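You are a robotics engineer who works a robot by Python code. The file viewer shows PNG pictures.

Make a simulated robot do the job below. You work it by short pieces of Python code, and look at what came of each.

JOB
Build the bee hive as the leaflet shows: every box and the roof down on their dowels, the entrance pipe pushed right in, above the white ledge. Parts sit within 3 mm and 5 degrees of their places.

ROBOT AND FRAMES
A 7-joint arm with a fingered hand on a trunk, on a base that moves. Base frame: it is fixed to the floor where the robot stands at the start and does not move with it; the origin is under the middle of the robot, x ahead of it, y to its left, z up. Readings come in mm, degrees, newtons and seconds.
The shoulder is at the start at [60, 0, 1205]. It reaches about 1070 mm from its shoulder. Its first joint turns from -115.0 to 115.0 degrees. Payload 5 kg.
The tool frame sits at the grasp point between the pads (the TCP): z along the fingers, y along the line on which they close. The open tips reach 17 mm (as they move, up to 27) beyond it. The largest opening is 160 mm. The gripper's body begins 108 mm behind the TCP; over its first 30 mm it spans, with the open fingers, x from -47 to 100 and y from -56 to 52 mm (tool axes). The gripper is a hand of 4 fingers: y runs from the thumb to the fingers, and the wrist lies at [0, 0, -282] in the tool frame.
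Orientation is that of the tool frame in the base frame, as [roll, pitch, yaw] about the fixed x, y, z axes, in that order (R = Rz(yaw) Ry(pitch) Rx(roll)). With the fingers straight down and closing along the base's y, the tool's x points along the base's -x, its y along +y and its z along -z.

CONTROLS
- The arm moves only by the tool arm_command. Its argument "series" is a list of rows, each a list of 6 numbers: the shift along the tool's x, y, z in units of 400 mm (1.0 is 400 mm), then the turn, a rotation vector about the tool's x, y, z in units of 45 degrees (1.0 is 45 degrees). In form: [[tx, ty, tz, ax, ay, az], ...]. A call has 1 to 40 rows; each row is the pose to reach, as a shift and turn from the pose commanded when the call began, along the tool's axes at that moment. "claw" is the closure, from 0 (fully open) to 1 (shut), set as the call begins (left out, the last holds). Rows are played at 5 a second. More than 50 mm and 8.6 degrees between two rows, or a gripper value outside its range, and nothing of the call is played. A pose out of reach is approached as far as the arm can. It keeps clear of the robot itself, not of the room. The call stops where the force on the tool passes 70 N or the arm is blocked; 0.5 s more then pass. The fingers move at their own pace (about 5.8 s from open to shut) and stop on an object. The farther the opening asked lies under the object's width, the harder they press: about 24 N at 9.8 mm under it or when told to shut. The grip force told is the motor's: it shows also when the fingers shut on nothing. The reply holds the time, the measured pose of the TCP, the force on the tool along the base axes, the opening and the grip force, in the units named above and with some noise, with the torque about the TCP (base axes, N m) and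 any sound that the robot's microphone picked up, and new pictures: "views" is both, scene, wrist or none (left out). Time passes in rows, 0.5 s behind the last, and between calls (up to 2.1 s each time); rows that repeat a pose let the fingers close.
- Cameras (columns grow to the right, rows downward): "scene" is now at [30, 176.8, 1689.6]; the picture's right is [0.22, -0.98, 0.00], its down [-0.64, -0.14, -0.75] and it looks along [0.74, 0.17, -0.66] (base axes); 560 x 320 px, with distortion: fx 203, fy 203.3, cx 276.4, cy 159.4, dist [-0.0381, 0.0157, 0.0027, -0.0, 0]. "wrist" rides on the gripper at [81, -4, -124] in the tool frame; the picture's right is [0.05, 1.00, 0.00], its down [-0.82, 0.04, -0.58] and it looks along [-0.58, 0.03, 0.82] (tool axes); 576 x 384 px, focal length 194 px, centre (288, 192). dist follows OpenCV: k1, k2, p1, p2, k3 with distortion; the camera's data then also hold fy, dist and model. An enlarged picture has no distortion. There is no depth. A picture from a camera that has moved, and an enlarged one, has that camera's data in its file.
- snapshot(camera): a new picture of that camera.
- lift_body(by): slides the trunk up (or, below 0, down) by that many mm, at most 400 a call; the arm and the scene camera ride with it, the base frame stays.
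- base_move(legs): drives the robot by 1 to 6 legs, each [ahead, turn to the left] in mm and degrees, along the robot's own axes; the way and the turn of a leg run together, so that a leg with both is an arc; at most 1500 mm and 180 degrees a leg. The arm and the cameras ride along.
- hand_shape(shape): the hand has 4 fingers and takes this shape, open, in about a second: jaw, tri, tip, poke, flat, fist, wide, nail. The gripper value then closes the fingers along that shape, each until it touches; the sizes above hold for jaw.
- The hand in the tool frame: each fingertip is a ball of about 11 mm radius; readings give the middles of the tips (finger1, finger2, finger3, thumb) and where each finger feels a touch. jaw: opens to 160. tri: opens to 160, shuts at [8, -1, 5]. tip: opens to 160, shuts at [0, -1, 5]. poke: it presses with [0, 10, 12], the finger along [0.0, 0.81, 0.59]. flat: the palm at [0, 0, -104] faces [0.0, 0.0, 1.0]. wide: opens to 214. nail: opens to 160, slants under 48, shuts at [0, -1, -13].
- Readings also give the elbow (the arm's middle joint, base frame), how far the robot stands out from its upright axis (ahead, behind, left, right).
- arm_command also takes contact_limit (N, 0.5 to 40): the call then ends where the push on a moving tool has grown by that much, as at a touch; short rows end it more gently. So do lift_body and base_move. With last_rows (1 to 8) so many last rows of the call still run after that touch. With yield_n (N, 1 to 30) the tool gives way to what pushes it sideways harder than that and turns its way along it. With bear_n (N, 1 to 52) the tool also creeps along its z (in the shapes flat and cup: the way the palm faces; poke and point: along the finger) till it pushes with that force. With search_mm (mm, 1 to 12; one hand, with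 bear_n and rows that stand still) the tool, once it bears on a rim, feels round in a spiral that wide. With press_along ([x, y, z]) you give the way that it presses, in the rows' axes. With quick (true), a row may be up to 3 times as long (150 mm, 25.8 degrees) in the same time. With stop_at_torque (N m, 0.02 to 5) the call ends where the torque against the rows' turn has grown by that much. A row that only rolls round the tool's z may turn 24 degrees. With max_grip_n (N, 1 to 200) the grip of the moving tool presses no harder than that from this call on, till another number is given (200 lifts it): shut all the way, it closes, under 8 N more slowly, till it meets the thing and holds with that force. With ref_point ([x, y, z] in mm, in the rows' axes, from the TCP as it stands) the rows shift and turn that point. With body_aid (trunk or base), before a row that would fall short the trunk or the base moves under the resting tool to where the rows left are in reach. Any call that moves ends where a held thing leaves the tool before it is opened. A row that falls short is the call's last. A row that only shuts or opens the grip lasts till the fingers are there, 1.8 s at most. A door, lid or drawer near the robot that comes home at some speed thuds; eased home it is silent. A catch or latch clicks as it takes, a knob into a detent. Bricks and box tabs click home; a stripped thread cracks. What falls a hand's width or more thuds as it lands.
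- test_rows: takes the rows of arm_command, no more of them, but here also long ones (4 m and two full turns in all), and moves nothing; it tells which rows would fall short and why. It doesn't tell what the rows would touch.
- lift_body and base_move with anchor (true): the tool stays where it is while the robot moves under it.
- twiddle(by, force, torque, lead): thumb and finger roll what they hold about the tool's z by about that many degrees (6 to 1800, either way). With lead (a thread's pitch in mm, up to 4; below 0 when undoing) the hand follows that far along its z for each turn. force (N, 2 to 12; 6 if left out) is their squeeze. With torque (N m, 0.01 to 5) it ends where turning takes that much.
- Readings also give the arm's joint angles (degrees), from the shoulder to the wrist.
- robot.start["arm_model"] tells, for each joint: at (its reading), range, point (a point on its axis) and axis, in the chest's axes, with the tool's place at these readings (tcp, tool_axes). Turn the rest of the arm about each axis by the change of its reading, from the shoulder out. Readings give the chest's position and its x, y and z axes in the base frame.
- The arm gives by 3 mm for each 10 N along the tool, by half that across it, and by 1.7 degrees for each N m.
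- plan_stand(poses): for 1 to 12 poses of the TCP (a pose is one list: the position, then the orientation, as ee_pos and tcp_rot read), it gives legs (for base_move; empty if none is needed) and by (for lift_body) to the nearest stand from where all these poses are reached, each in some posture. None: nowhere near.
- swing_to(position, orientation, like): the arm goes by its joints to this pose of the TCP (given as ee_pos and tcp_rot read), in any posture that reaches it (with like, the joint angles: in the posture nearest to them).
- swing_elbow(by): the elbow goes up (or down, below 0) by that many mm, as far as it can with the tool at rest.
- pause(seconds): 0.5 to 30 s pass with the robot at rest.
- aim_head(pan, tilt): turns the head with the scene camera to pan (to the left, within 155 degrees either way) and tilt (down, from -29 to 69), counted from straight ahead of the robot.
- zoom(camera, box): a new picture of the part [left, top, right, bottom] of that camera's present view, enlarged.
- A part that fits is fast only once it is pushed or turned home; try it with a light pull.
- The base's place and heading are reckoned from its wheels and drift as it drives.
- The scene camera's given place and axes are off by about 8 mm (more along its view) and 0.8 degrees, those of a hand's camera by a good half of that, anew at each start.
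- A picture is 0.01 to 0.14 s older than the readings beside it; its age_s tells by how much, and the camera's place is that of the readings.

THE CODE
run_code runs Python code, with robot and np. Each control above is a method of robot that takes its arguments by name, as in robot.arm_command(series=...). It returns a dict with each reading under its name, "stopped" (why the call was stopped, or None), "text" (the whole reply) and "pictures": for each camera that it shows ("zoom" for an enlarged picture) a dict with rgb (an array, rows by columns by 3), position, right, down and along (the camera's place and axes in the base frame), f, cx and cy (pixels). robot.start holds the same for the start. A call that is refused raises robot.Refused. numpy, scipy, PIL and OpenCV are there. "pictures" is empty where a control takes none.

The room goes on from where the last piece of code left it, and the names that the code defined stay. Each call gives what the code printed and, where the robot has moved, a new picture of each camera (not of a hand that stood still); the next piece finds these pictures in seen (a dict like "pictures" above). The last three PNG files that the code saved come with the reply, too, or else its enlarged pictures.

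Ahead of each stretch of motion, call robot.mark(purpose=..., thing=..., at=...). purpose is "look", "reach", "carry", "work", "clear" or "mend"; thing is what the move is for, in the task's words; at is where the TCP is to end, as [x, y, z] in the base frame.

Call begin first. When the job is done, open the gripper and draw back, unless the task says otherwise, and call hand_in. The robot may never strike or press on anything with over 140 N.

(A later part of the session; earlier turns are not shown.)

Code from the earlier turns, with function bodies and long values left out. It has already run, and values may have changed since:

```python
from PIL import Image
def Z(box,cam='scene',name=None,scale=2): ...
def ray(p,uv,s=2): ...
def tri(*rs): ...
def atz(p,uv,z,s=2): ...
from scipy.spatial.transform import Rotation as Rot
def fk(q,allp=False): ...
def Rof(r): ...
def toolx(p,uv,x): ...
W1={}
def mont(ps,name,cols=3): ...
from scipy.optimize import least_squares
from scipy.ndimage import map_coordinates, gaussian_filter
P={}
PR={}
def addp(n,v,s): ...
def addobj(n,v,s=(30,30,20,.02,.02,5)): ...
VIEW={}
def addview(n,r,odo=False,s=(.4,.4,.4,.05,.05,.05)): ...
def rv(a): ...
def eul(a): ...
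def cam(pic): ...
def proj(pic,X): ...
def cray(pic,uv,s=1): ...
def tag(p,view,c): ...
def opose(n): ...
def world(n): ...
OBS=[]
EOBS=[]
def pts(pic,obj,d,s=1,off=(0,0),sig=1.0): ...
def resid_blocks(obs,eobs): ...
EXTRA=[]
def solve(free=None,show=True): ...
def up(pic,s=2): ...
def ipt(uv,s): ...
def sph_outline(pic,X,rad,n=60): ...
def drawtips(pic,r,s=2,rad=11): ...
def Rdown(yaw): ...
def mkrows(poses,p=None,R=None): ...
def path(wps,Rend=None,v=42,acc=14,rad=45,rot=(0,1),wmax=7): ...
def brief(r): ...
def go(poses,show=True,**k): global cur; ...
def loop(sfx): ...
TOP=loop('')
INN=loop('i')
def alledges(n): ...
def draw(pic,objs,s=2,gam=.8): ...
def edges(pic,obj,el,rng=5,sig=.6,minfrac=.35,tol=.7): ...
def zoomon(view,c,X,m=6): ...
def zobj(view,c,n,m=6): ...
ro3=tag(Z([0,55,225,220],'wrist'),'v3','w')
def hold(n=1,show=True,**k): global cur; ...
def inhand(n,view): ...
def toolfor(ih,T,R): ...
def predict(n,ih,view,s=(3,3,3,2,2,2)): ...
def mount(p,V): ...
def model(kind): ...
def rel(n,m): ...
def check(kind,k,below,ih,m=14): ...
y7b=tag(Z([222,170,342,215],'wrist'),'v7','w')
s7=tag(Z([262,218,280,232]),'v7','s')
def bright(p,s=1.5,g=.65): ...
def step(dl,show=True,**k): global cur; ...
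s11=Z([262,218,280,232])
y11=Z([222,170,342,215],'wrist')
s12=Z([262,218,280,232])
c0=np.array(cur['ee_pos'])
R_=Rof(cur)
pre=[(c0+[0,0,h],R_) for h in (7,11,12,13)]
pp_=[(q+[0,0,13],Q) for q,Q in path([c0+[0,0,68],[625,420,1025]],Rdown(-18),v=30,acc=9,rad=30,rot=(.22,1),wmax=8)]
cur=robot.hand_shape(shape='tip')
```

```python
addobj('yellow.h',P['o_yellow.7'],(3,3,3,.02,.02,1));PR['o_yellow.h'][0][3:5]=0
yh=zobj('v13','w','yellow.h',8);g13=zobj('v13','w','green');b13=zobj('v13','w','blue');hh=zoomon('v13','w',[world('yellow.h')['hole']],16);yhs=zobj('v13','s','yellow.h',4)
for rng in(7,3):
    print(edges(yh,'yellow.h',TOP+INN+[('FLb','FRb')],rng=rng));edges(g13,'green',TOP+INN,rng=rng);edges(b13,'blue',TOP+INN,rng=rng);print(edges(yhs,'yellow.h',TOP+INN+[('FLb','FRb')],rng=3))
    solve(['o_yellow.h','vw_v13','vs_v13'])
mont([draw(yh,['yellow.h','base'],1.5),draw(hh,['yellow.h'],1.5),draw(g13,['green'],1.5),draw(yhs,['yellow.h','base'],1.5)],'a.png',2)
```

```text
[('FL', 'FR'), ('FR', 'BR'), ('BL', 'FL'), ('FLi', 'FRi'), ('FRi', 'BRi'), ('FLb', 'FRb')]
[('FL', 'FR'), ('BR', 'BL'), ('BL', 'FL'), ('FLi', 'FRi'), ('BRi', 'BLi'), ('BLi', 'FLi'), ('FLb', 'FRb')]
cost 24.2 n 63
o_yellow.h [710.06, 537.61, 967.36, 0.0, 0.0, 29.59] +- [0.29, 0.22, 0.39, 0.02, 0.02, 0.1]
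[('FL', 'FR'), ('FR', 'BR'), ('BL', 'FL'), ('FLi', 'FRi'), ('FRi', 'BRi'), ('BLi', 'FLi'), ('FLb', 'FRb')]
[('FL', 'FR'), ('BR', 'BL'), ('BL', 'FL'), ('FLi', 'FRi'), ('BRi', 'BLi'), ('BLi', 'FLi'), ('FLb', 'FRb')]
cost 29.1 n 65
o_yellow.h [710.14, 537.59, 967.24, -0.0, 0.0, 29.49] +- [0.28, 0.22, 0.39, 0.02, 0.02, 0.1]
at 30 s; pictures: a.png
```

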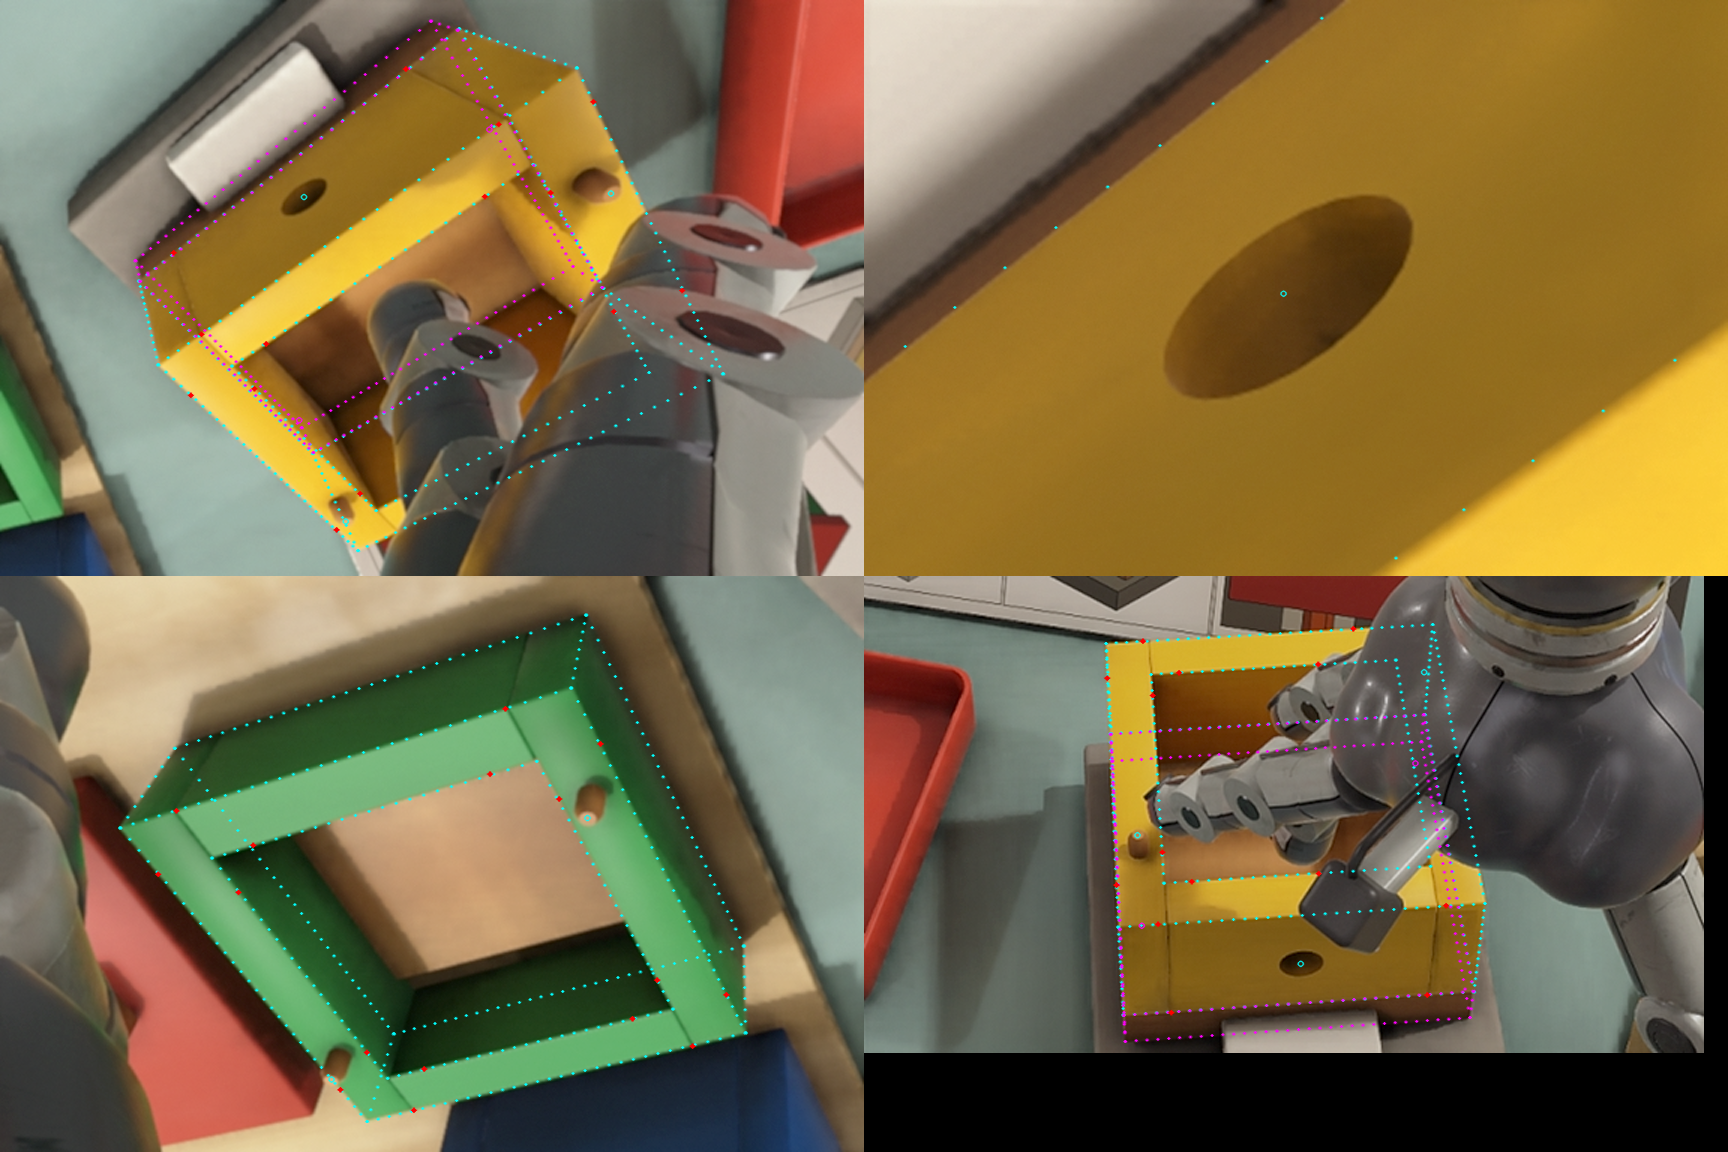

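```python
def dropobj(n):
    OBS[:]=[o for o in OBS if o[1]!=n];EOBS[:]=[o for o in EOBS if o[1]!=n];P.pop('o_'+n,None)
for k in(6,7,8): dropobj('yellow.%d'%k)
def onface(pic,uv,n,s=1):
    T,R=opose(n);o,d=cray(pic,uv,s);o=R.T@(o-T);d=R.T@d;return o+d*(-P['W'][0]/2-o[0])/d[0]
def holefit(pic,n):
    T,R=opose(n);c=np.array(model('yellow')['hole']);img=gaussian_filter(pic['rgb'].astype(float).sum(2),1);out=[]
    rr=np.arange(5.5,11,.05)
    for a in np.linspace(0,2*np.pi,48,endpoint=False):
        L=c+np.outer(rr,[0,np.cos(a),np.sin(a)]);U=proj(pic,L@R.T+T);pr=map_coordinates(img,[U[:,1],U[:,0]],order=3);out.append(L[np.abs(np.gradient(pr)).argmax()])
    out=np.array(out);s=least_squares(lambda x:np.linalg.norm(out[:,1:]-x[:2],axis=1)-x[2],[0,c[2],8],loss='soft_l1',f_scale=.1)
    return s.x,proj(pic,R@np.r_[c[0],s.x[:2]]+T)[0]
for pic,sg in((hh,3),(yhs,.6)):
    x,uv=holefit(pic,'yellow.h');print(np.round(x,2).tolist());pts(pic,'yellow.h',dict(hole=uv),sig=sg)
EXTRA.append(lambda:(P['o_yellow.h'][2]-P['Hy'][0]-P['o_base'][2])/0.15)
solve(show=['cw','cs','W','Hy','hz','o_base','o_yellow.h','o_pipe','o_blue','o_green'])
Tp,Rp=opose('pipe');g=Tp+Rp@[-17,0,0];print(g)
robot.mark(purpose='reach',thing='entrance pipe',at=(g+[0,0,6]).tolist())
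pp_=path([g+[0,15,110],g+[0,0,45]],Rdown(P['o_pipe'][5]),v=26,acc=8,rad=70,rot=(0,.8));print(len(pp_))
print(robot.test_rows(series=mkrows(pp_+[(g,pp_[-1][1])]))['text'])
go(pp_,claw=0.70)
addview('v14',cur);p14=zobj('v14','w','pipe',40)
Image.fromarray(draw(p14,['pipe'],2)).save('a.png')
```

```text
[-0.05, -31.21, 8.36]
[-0.28, -31.73, 8.3]
cost 355.1 n 764
cs [0.6, -8.51, -11.2, 0.25, -0.06, -0.29] +- [1.25, 1.07, 1.4, 0.05, 0.04, 0.07]
cw [-2.17, 1.73, 1.29, 0.17, 0.08, -0.18] +- [0.43, 0.39, 0.89, 0.04, 0.05, 0.06]
W [135.42] +- [0.14]
Hy [58.89] +- [0.15]
hz [27.25] +- [0.31]
o_base [710.34, 538.04, 907.77, 0.0, -0.0, 29.67] +- [0.53, 0.49, 0.94, 0.02, 0.02, 0.09]
o_blue [937.22, 322.58, 925.26, 0.0, -0.01, 5.07] +- [0.38, 0.35, 0.92, 0.02, 0.02, 0.07]
o_green [758.13, 306.59, 905.26, -0.0, 0.0, 5.1] +- [0.39, 0.37, 0.92, 0.02, 0.02, 0.08]
o_pipe [649.89, 111.89, 877.25, -0.0, -0.0, 5.52] +- [0.46, 0.47, 0.96, 0.02, 0.02, 0.38]
o_yellow.h [710.17, 537.7, 966.76, -0.0, 0.0, 29.53] +- [0.53, 0.5, 0.93, 0.02, 0.02, 0.11]
[633.  110.3 877.2]
17
every row is in reach
fingertips at the last pose, as now bent (base frame): [[592.0, 229.0, 891.0], [625.0, 200.0, 872.0], [652.0, 233.0, 889.0], [642.0, 18.0, 873.0]]
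time_s: 33.8
ee_pos: [633.3, 111.4, 922.6]
tcp_rot: [179.7, 0.1, -174.5]
contact_force: [0.3, -0.5, 0.2]
moment: [0.0, 0.0, 0.03]
finger_gap: 46.4
gripper_force: 0.0
shape: tip
fingertips: [[29.3, 122.9, -13.0], [-0.3, 34.6, 7.0], [-29.7, 123.8, -14.5], [-0.1, -36.0, 4.1]]
joint angles: [5.1, 22.0, -18.1, 136.5, 10.8, 27.1, -127.5]
joints allow a turn about the tool's z of: [360.0, -110.0]
chest position: [214.9, 152.3, 1205.3]
at 34 s; pictures: scene, wrist, a.png
```

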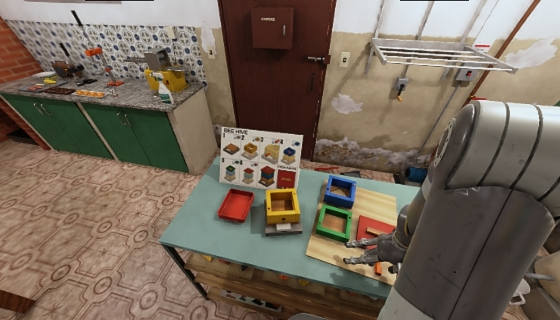

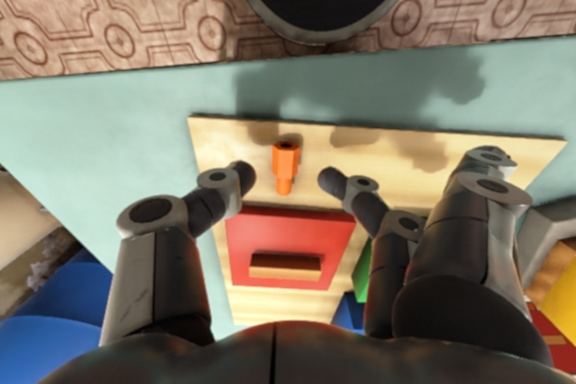

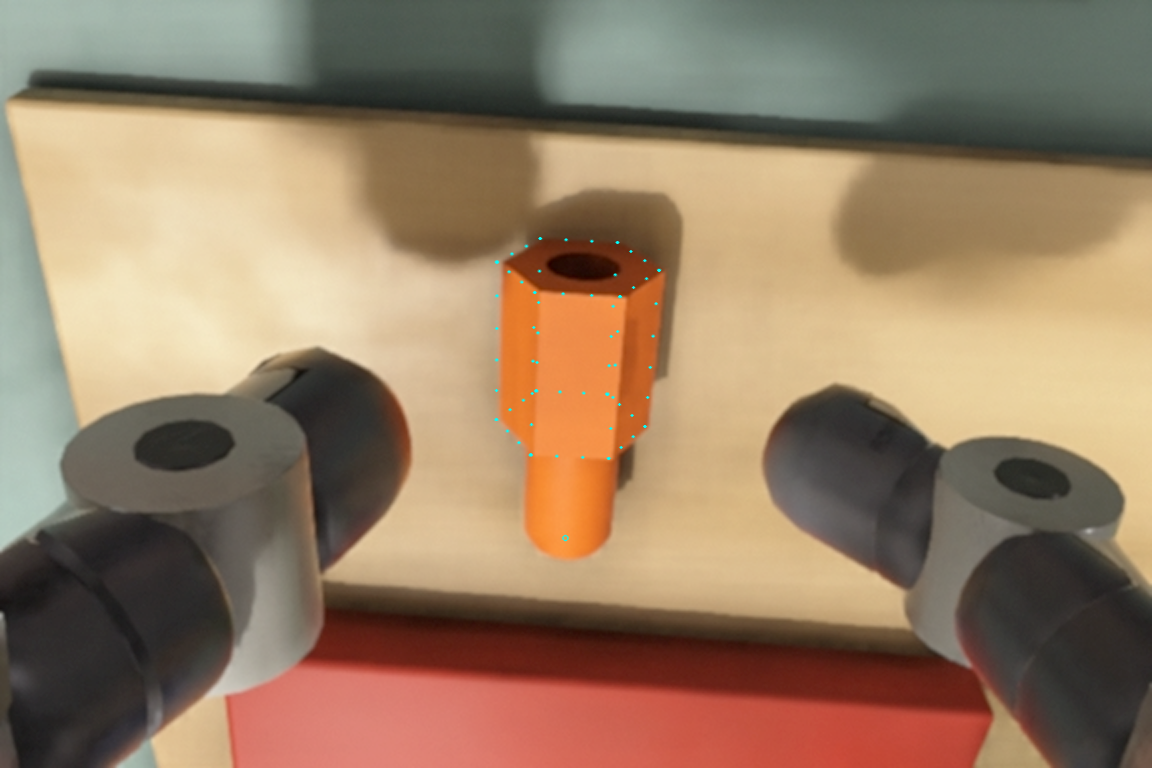

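```python
p14b=zobj('v14','w','pipe',8);ro14=zobj('v14','w','roof',6);yh14=zobj('v14','s','yellow.h',4)
pts(p14,'pipe',dict(f3=(502,263),f2=(540,293),f1=(627,297),f0=(665,271),f4=(543,239),f5=(623,243),s2=(534,456),s1=(614,459),s3=(501,421),s0=(649,427),mouth=(583,266)),2,sig=.8)
solve(['o_pipe'])
PE=[('f0','s0'),('f1','s1'),('f2','s2'),('f3','s3'),('f1','f2'),('f0','f1'),('f2','f3'),('f4','f5'),('f3','f4'),('f5','f0')]
print(len(edges(p14b,'pipe',PE,rng=4,sig=1)));print(len(edges(W1['pipe'],'pipe',PE[:5],rng=4,sig=1)));print(len(edges(yh14,'yellow.h',TOP+INN+[('FLb','FRb')],rng=3)))
solve(show=['cw','pp','o_pipe','o_yellow.h','vw_v14','vs_v14'])
mont([draw(p14b,['pipe'],1.5),draw(ro14,['roof'],1.5),draw(yh14,['yellow.h'],1.5)],'a.png',2)
Tp,Rp=opose('pipe');g=Tp+Rp@[-17.5,0.7,0];Rg=Rdown(P['o_pipe'][5]);print(g)
go(path([g+[0,0,15]],Rg,v=16,acc=10),show=False);print(cur['ee_pos'],cur['contact_force'])
go([(g+[0,0,h],Rg) for h in (12,10,8.5,7.5,6.5,5.5,4.5)],contact_limit=2.0);print(cur['stopped'])
addview('v15',cur);p15=zobj('v15','w','pipe',40)
Image.fromarray(draw(p15,['pipe'],2)).save('b.png')
```

```text
cost 52.9 n 60
o_pipe [649.8, 112.47, 877.54, -0.0, -0.0, 5.39] +- [0.08, 0.1, 0.19, 0.02, 0.02, 0.24]
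10
2
9
cost 369.8 n 828
cw [-2.09, 1.72, 1.3, 0.16, 0.09, -0.16] +- [0.42, 0.39, 0.89, 0.04, 0.05, 0.06]
pp [21.91, 28.03, 24.0, 8.0] +- [0.1, 0.13, 4.0, 1.0]
o_pipe [649.8, 112.08, 877.33, -0.0, -0.0, 5.2] +- [0.41, 0.41, 0.94, 0.02, 0.02, 0.17]
o_yellow.h [710.15, 537.75, 966.94, -0.0, 0.0, 29.54] +- [0.53, 0.49, 0.93, 0.02, 0.02, 0.09]
vw_v14 [0.02, -0.47, 0.12, 0.02, 0.01, 0.01] +- [0.3, 0.27, 0.37, 0.05, 0.05, 0.05]
vs_v14 [-0.01, 0.07, -0.09, 0.01, 0.01, 0.0] +- [0.27, 0.27, 0.28, 0.02, 0.02, 0.03]
[632.3 111.2 877.3]
[633.4, 111.3, 891.9] [0.0, -0.2, 0.1]
time_s: 36.0
ee_pos: [631.7, 110.1, 885.9]
tcp_rot: [-179.5, -0.2, -175.1]
contact_force: [0.1, 0.1, -0.1]
moment: [0.02, 0.01, -0.03]
finger_gap: 47.6
gripper_force: 0.1
shape: tip
fingertips: [[29.3, 122.9, -13.0], [-0.2, 34.2, 6.2], [-30.2, 124.3, -15.1], [-0.1, -36.0, 4.1]]
joint angles: [7.8, 27.4, -14.6, 136.5, 15.3, 20.8, -127.6]
joints allow a turn about the tool's z of: [360.0, -110.0]
chest position: [214.9, 152.3, 1205.3]
stopped in row 4: the force on the tool changed by as much as was asked; the commanded pose now lies on the row's line, as far along as the tool got
stopped in row 4: the force on the tool changed by as much as was asked; the commanded pose now lies on the row's line, as far along as the tool got
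at 36 s; pictures: scene, wrist, a.png, b.png
```

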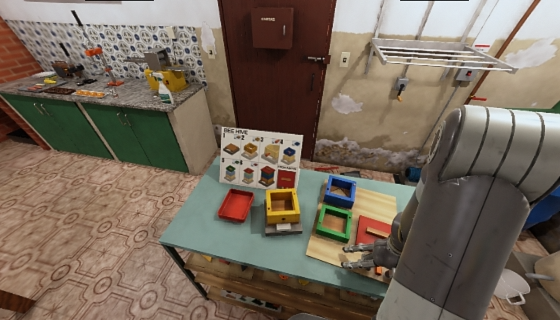

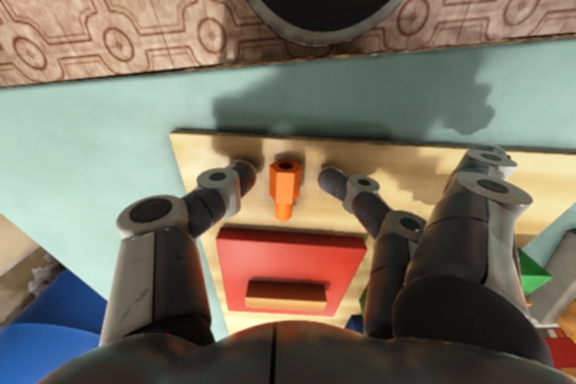

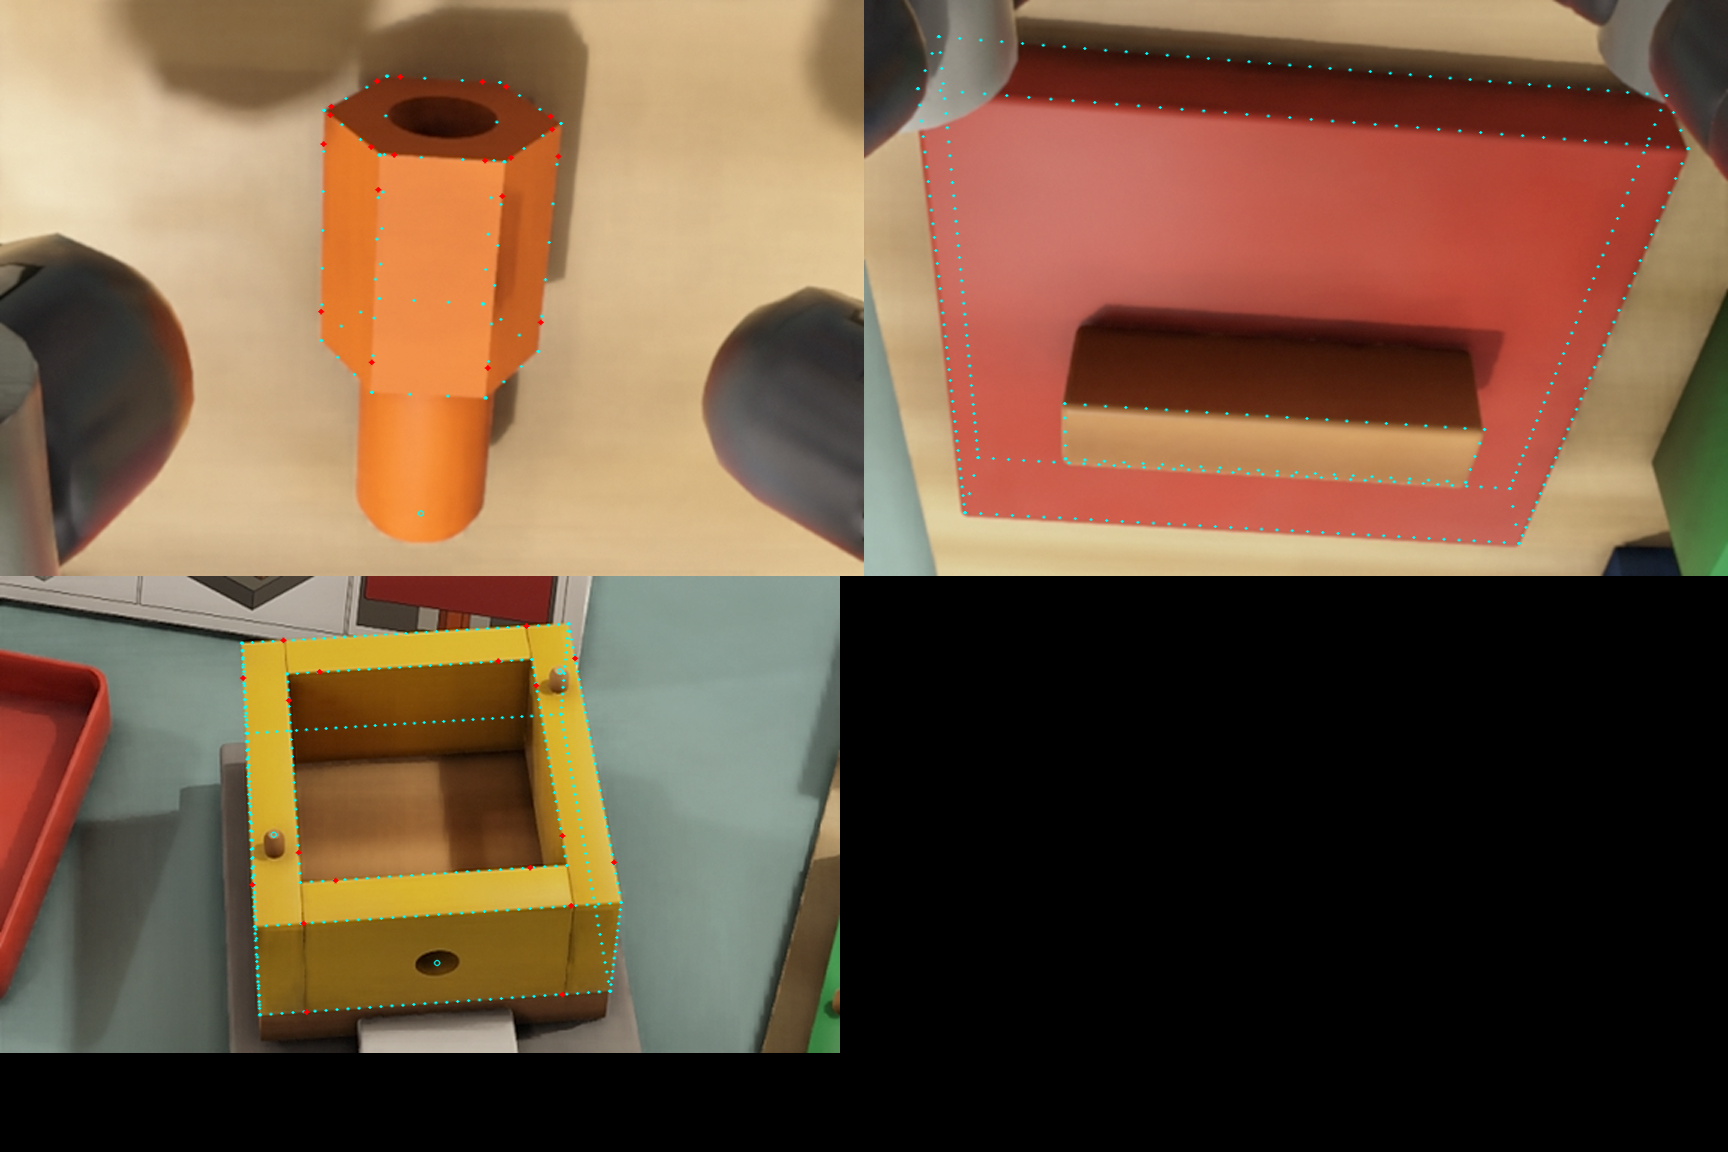

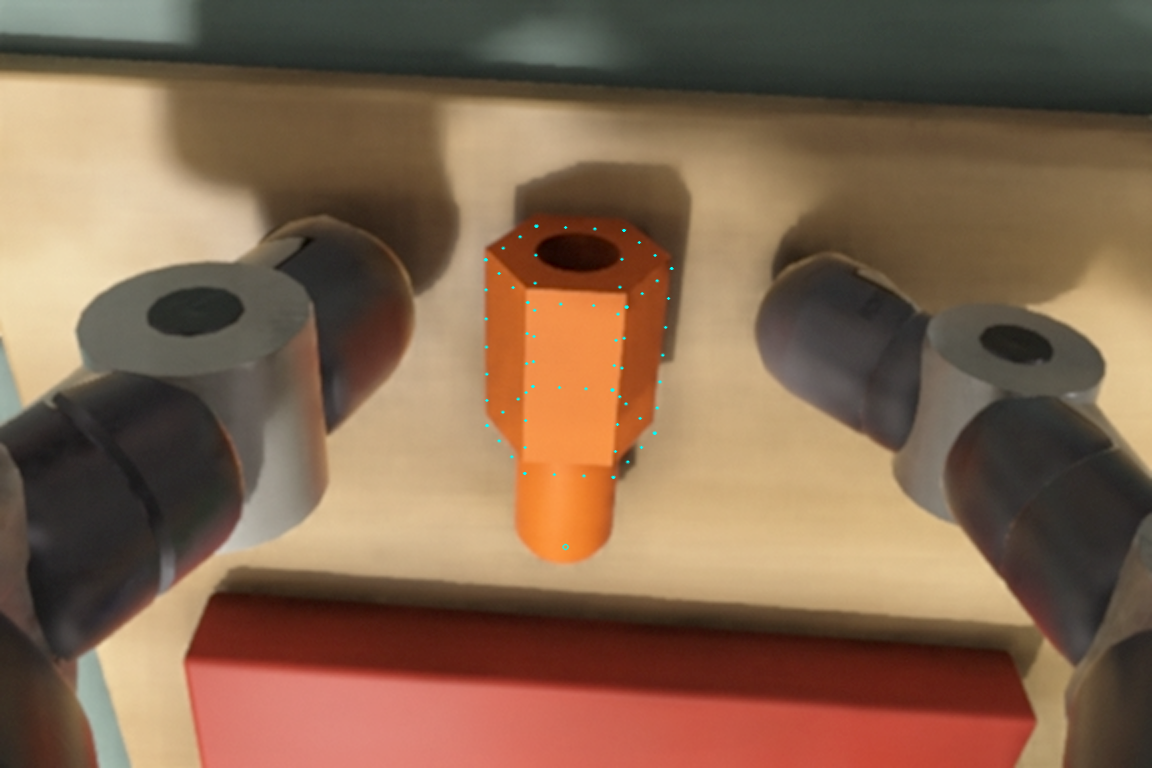

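```python
print(len(edges(ro14,'roof',TOP+loop('h'),rng=3,sig=1)));print(len(edges(ro3,'roof',TOP+loop('h'),rng=3,sig=1)));print(len(edges(W1['roof'],'roof',TOP,rng=3,sig=1)))
solve(['o_roof','Wr','hd'])
ro15=zobj('v15','w','roof',6)
pts(p15,'pipe',dict(f3=(486,250),f2=(527,288),f1=(626,293),f0=(670,257),f4=(536,215),f5=(623,219),s2=(523,462),s1=(613,466),s3=(486,412),s0=(654,420),mouth=(578,252)),2,sig=.8)
addp('vw_v15',[0]*6,[2,2,2,.3,.3,.3]);solve(['vw_v15'])
edges(ro15,'roof',TOP+loop('h'),rng=4,sig=1);solve(['vw_v15'])
V=VIEW['v15'];e=P['vw_v15'];Rt=rv(V['R']@e[3:])@V['R'];o_=np.array(p15['position']);pt=o_+V['R']@e[:3]+rv(V['R']@e[3:])@(V['p']-o_)
Tp,Rp=opose('pipe')
print([Rp.T@(pt+Rt@np.array(t_)-Tp) for t_ in cur['fingertips']])
mont([drawtips(p15,cur,1.5),up(zobj('v15','s','pipe',14),1.5)],'a.png',2)
```

```text
7
8
4
cost 40.9 n 88
o_roof [777.97, 130.9, 882.97, -0.0, 0.0, 2.47] +- [0.11, 0.09, 0.14, 0.02, 0.02, 0.09]
Wr [150.86] +- [0.19]
hd [89.5, 20.98, 22.0] +- [0.26, 0.36, 0.22]
cost 15.7 n 28
cost 19.1 n 42
[array([-45.7, 122.9,  21.7]), array([-16.7,  33.9,   3.1]), array([ 13.8, 124.1,  23.4]), array([-17. , -36.2,   5.8])]
at 36 s; pictures: a.png
```

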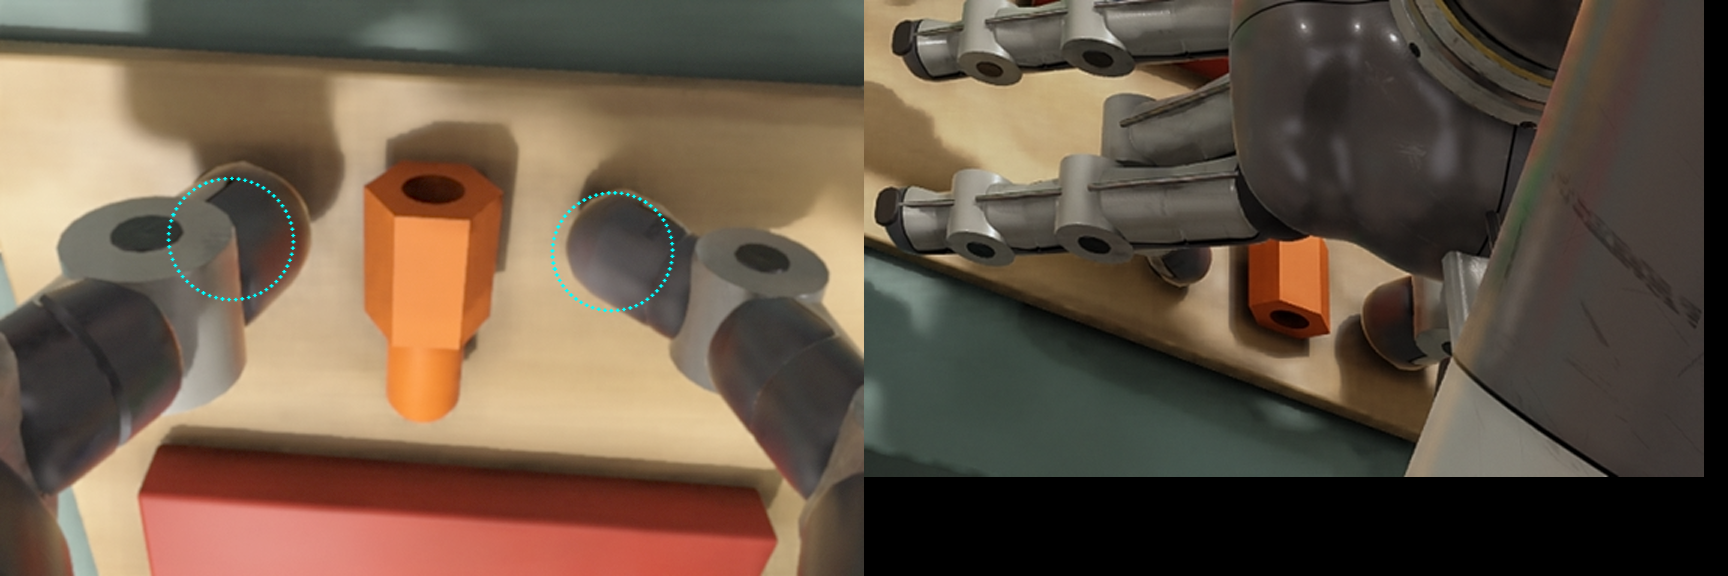

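```python
step([[-0.5,0,-2],[-0.5,0,-3],[-0.5,0,-3]],bear_n=3)
```

```text
time_s: 36.9
ee_pos: [630.8, 110.4, 886.9]
tcp_rot: [-179.6, -0.1, -175.1]
contact_force: [0.0, 0.3, 5.2]
moment: [0.15, 0.0, 0.04]
finger_gap: 47.9
gripper_force: 0.0
shape: tip
fingertips: [[29.3, 122.9, -13.0], [-0.2, 34.2, 6.2], [-30.2, 124.3, -15.1], [-0.1, -36.0, 4.1]]
touch: [-, [-1.7, 33.1, 18.4], -, -]
joint angles: [8.2, 27.4, -14.3, 136.5, 15.4, 20.7, -127.8]
joints allow a turn about the tool's z of: [360.0, -110.0]
chest position: [214.8, 152.3, 1205.3]
at 37 s; pictures: scene, wrist
```

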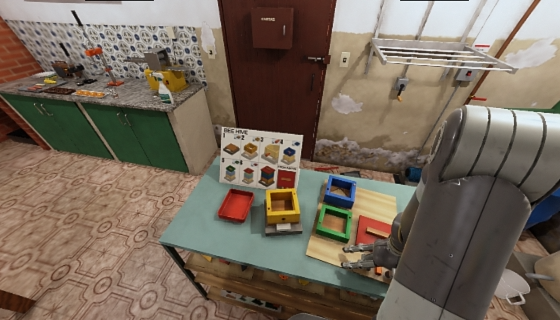

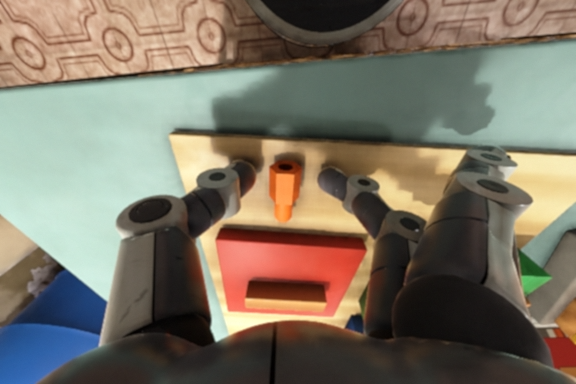

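```python
EXTRA.append(lambda:(P['o_pipe'][2]-P['pp'][0]/2-868.2)/0.6)
addp('vw_v15',[0]*6,[.8,.8,.8,.15,.15,.15])
solve(show=['cw','cs','o_pipe','o_yellow.h'])
step([[0,0,1.6]]*4,claw=1.0,max_grip_n=14)
addview('v16',cur);p16=zobj('v16','w','pipe',20)
Image.fromarray(draw(p16,['pipe'],2)).save('a.png')
```

```text
cost 397.7 n 903
cs [0.81, -8.07, -9.96, 0.24, -0.05, -0.33] +- [1.2, 1.03, 1.19, 0.04, 0.04, 0.06]
cw [-2.23, 1.66, 0.07, 0.16, 0.1, -0.16] +- [0.41, 0.39, 0.58, 0.04, 0.04, 0.06]
o_pipe [649.67, 112.07, 878.56, -0.0, -0.0, 5.21] +- [0.4, 0.39, 0.5, 0.02, 0.02, 0.15]
o_yellow.h [710.16, 537.63, 968.22, -0.0, 0.0, 29.54] +- [0.52, 0.48, 0.6, 0.02, 0.02, 0.09]
time_s: 38.1
ee_pos: [630.9, 110.1, 887.1]
tcp_rot: [-179.4, -0.1, -175.1]
contact_force: [0.3, 0.2, 1.2]
mean force: [-0.14, 0.03, 0.31]
moment: [0.0, -0.01, 0.0]
finger_gap: 23.8
gripper_force: 1.0
shape: tip
fingertips: [[30.3, 122.1, -12.7], [0.3, 22.7, 5.2], [-30.2, 124.3, -15.1], [-0.3, -23.9, 3.8]]
touch: [-, [-0.4, 16.2, 12.3], -, [-0.7, -20.1, 14.2]]
joint angles: [7.9, 27.4, -14.5, 136.6, 15.2, 20.7, -127.4]
joints allow a turn about the tool's z of: [360.0, -110.0]
chest position: [214.9, 152.2, 1205.3]
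at 38 s; pictures: scene, wrist, a.png
```

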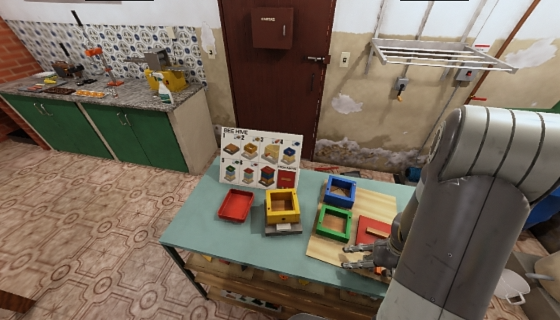

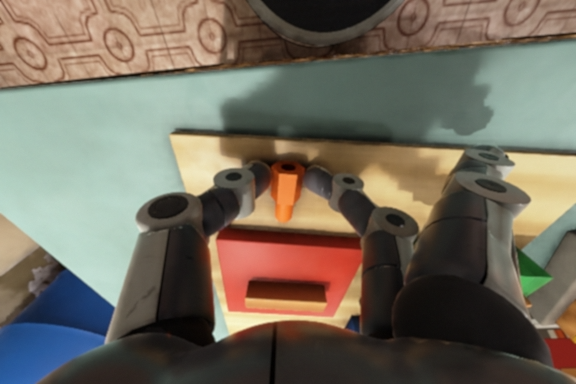

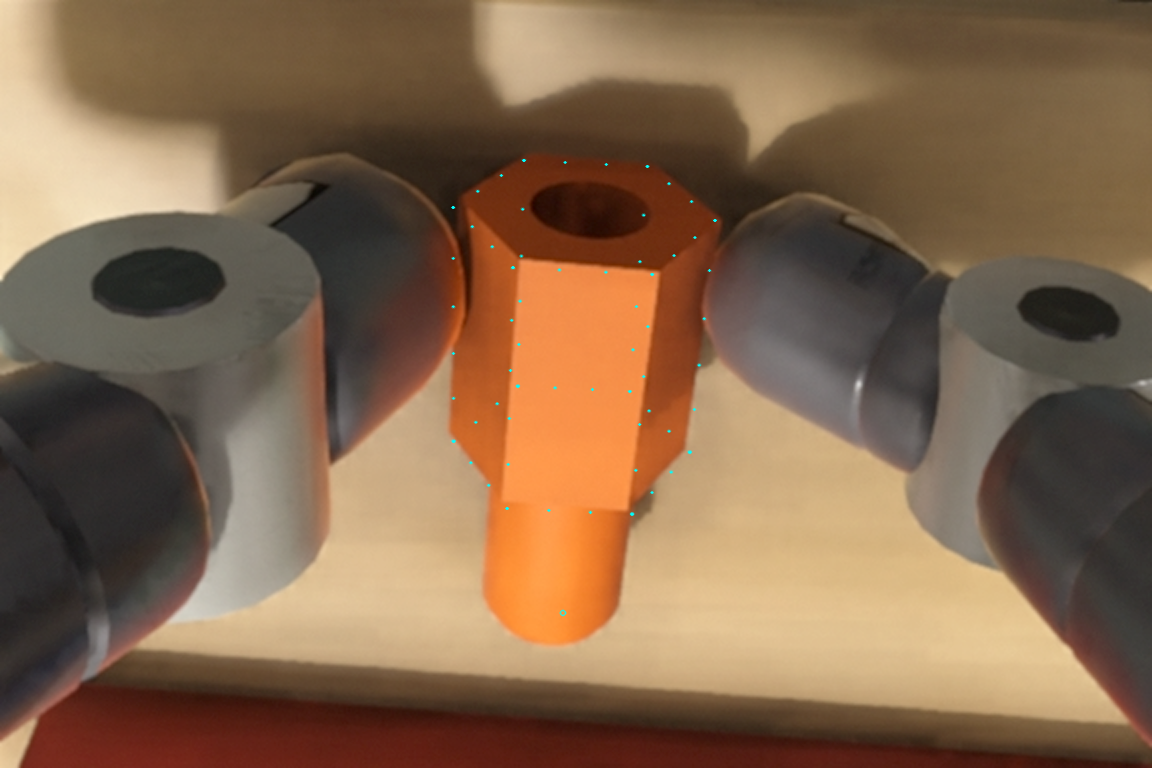

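```python
Th=world('yellow.h')['hole'];Rh=opose('yellow.h')[1]
robot.mark(purpose='carry',thing='entrance pipe',at=(Th+Rh@[-48,0,8]).tolist())
step([[0,0,0],[0,0,0],[0,0,3],[0,0,9],[0,0,17],[0,0,25]])
addview('v17',cur);ihp=inhand('pipe','v16');predict('pipe.17',ihp,'v17',(3,3,3,15,15,5))
p17=zobj('v17','w','pipe.17',14)
Image.fromarray(draw(p17,['pipe.17'],2)).save('a.png')
```

```text
time_s: 39.8
ee_pos: [632.3, 110.1, 911.2]
tcp_rot: [-179.4, -0.1, -175.1]
contact_force: [-0.9, -0.3, -0.3]
moment: [-0.01, 0.05, 0.0]
finger_gap: 22.5
gripper_force: 13.9
shape: tip
fingertips: [[30.6, 103.1, 2.3], [-0.3, 19.6, 5.3], [-29.9, 94.6, 4.3], [-0.9, -21.3, 3.6]]
touch: [-, [-0.8, 12.2, 5.7], -, [-0.2, -13.3, 7.3]]
joint angles: [5.4, 23.5, -17.3, 136.9, 11.3, 24.8, -126.0]
joints allow a turn about the tool's z of: [360.0, -110.0]
chest position: [215.2, 152.3, 1205.3]
at 40 s; pictures: scene, wrist, a.png
```

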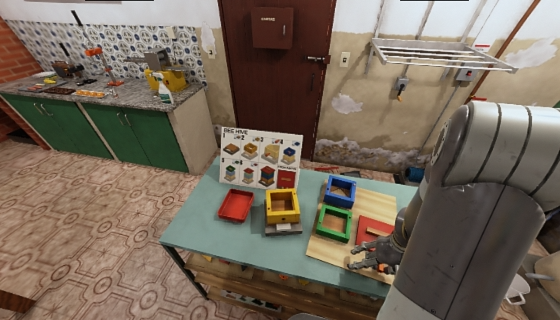

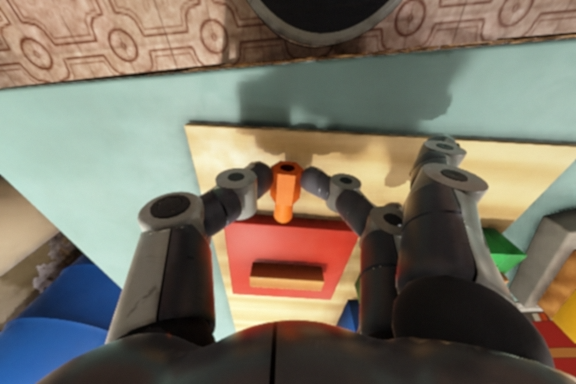

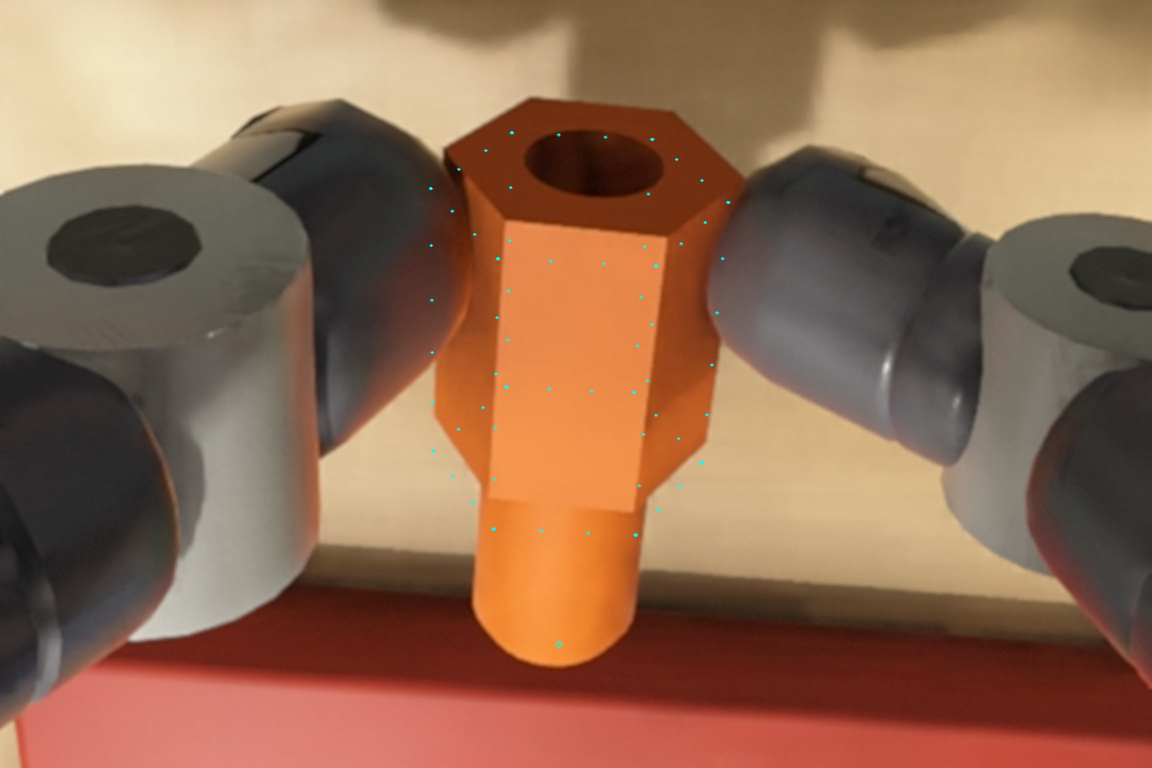

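```python
pts(p17,'pipe.17',dict(f3=(445,150),f2=(505,221),f1=(667,237),f0=(746,179),f4=(529,97),f5=(675,111),s2=(489,498),s1=(634,513),s3=(435,414),s0=(706,440),mouth=(594,163)),2,sig=.8)
solve(['o_pipe.17']);ihp=inhand('pipe.17','v17');print(ihp[0])
print(robot.snapshot(camera='wrist')['pictures']['wrist']['position'])
s=tag(Z([340,225,400,285],name='a.png'),'v17','s')
```

```text
cost 17.0 n 29
o_pipe.17 [647.57, 111.94, 903.02, 2.71, 0.72, 3.24] +- [0.24, 0.08, 0.37, 0.32, 0.31, 0.18]
[-15.4   0.6   8.1]
[ 548.   100.6 1035. ]
at 40 s; pictures: a.png
```

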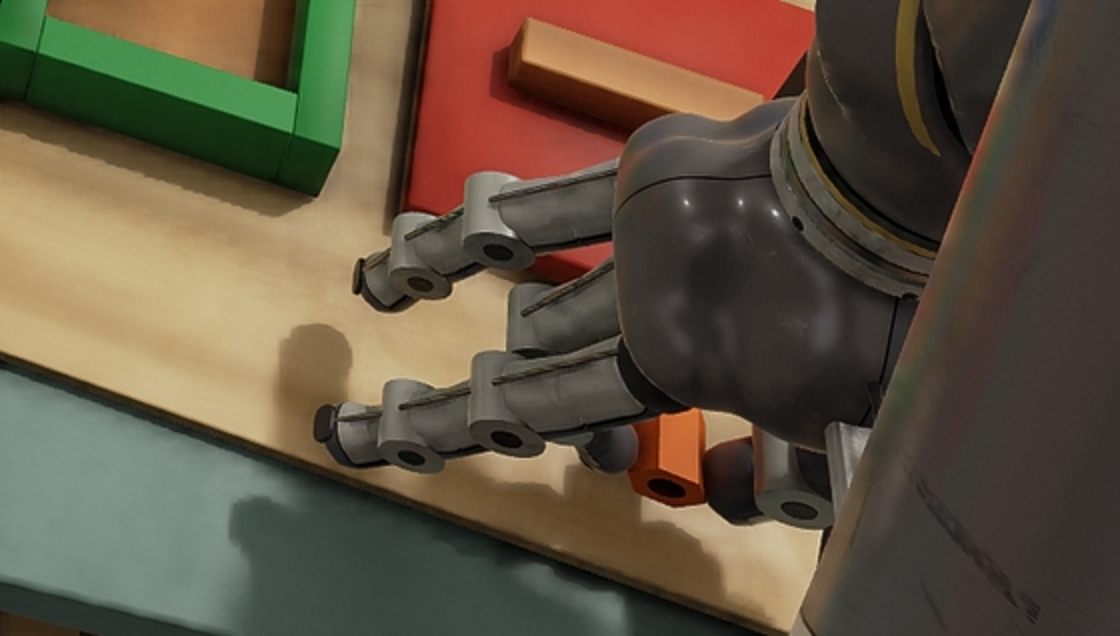

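```python
tp,tR=toolfor(ihp,Th,Rh);ax=Rh[:,0].copy();print(tp,Rot.from_matrix(tR).as_euler('xyz',degrees=True))
c0=np.array(cur['ee_pos'])
robot.mark(purpose='carry',thing='entrance pipe',at=(tp-34*ax).tolist())
pp_=path([c0+[-3,25,55],[600,340,962],tp-62*ax+[0,0,2],tp-34*ax],tR,v=32,acc=8,rad=40,rot=(.1,.8))
print(robot.test_rows(series=mkrows(pp_+[(tp,tR)]))['text'])
go(pp_)
addview('v18',cur,s=(.8,.8,.8,.15,.15,.15));predict('pipe.18',ihp,'v18',(2,2,2,5,5,3))
p18=zoomon('v18','w',list(world('pipe.18').values())+[Th],14);y18=zobj('v18','w','yellow.h',4);ps18=zoomon('v18','s',list(world('pipe.18').values())+[Th],12)
mont([draw(p18,['pipe.18','yellow.h'],1.5),draw(y18,['yellow.h'],1.5),draw(ps18,['pipe.18','yellow.h'],1.5)],'a.png',2)
```

```text
[638.1 496.1 944.6] [-176.7    0.5 -148.8]
every row is in reach
fingertips at the last pose, as now bent (base frame): [[557.0, 568.0, 939.0], [626.0, 513.0, 941.0], [612.0, 593.0, 938.0], [647.0, 477.0, 944.0]]
time_s: 43.7
ee_pos: [605.2, 480.2, 947.0]
tcp_rot: [-176.8, 0.5, -149.0]
contact_force: [0.5, 0.2, 0.2]
moment: [0.02, 0.0, -0.01]
finger_gap: 22.5
gripper_force: 13.8
shape: tip
fingertips: [[30.6, 103.1, 2.3], [-0.3, 19.6, 5.3], [-31.0, 94.5, 5.0], [-0.9, -21.3, 3.6]]
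touch: [-, [0.5, 11.8, 5.4], -, [-0.4, -12.3, 7.6]]
joint angles: [-39.3, 26.6, -8.0, 120.1, -9.3, 39.1, -86.5]
joints allow a turn about the tool's z of: [350.0, -120.0]
chest position: [214.8, 152.4, 1205.4]
at 44 s; pictures: scene, wrist, a.png
```

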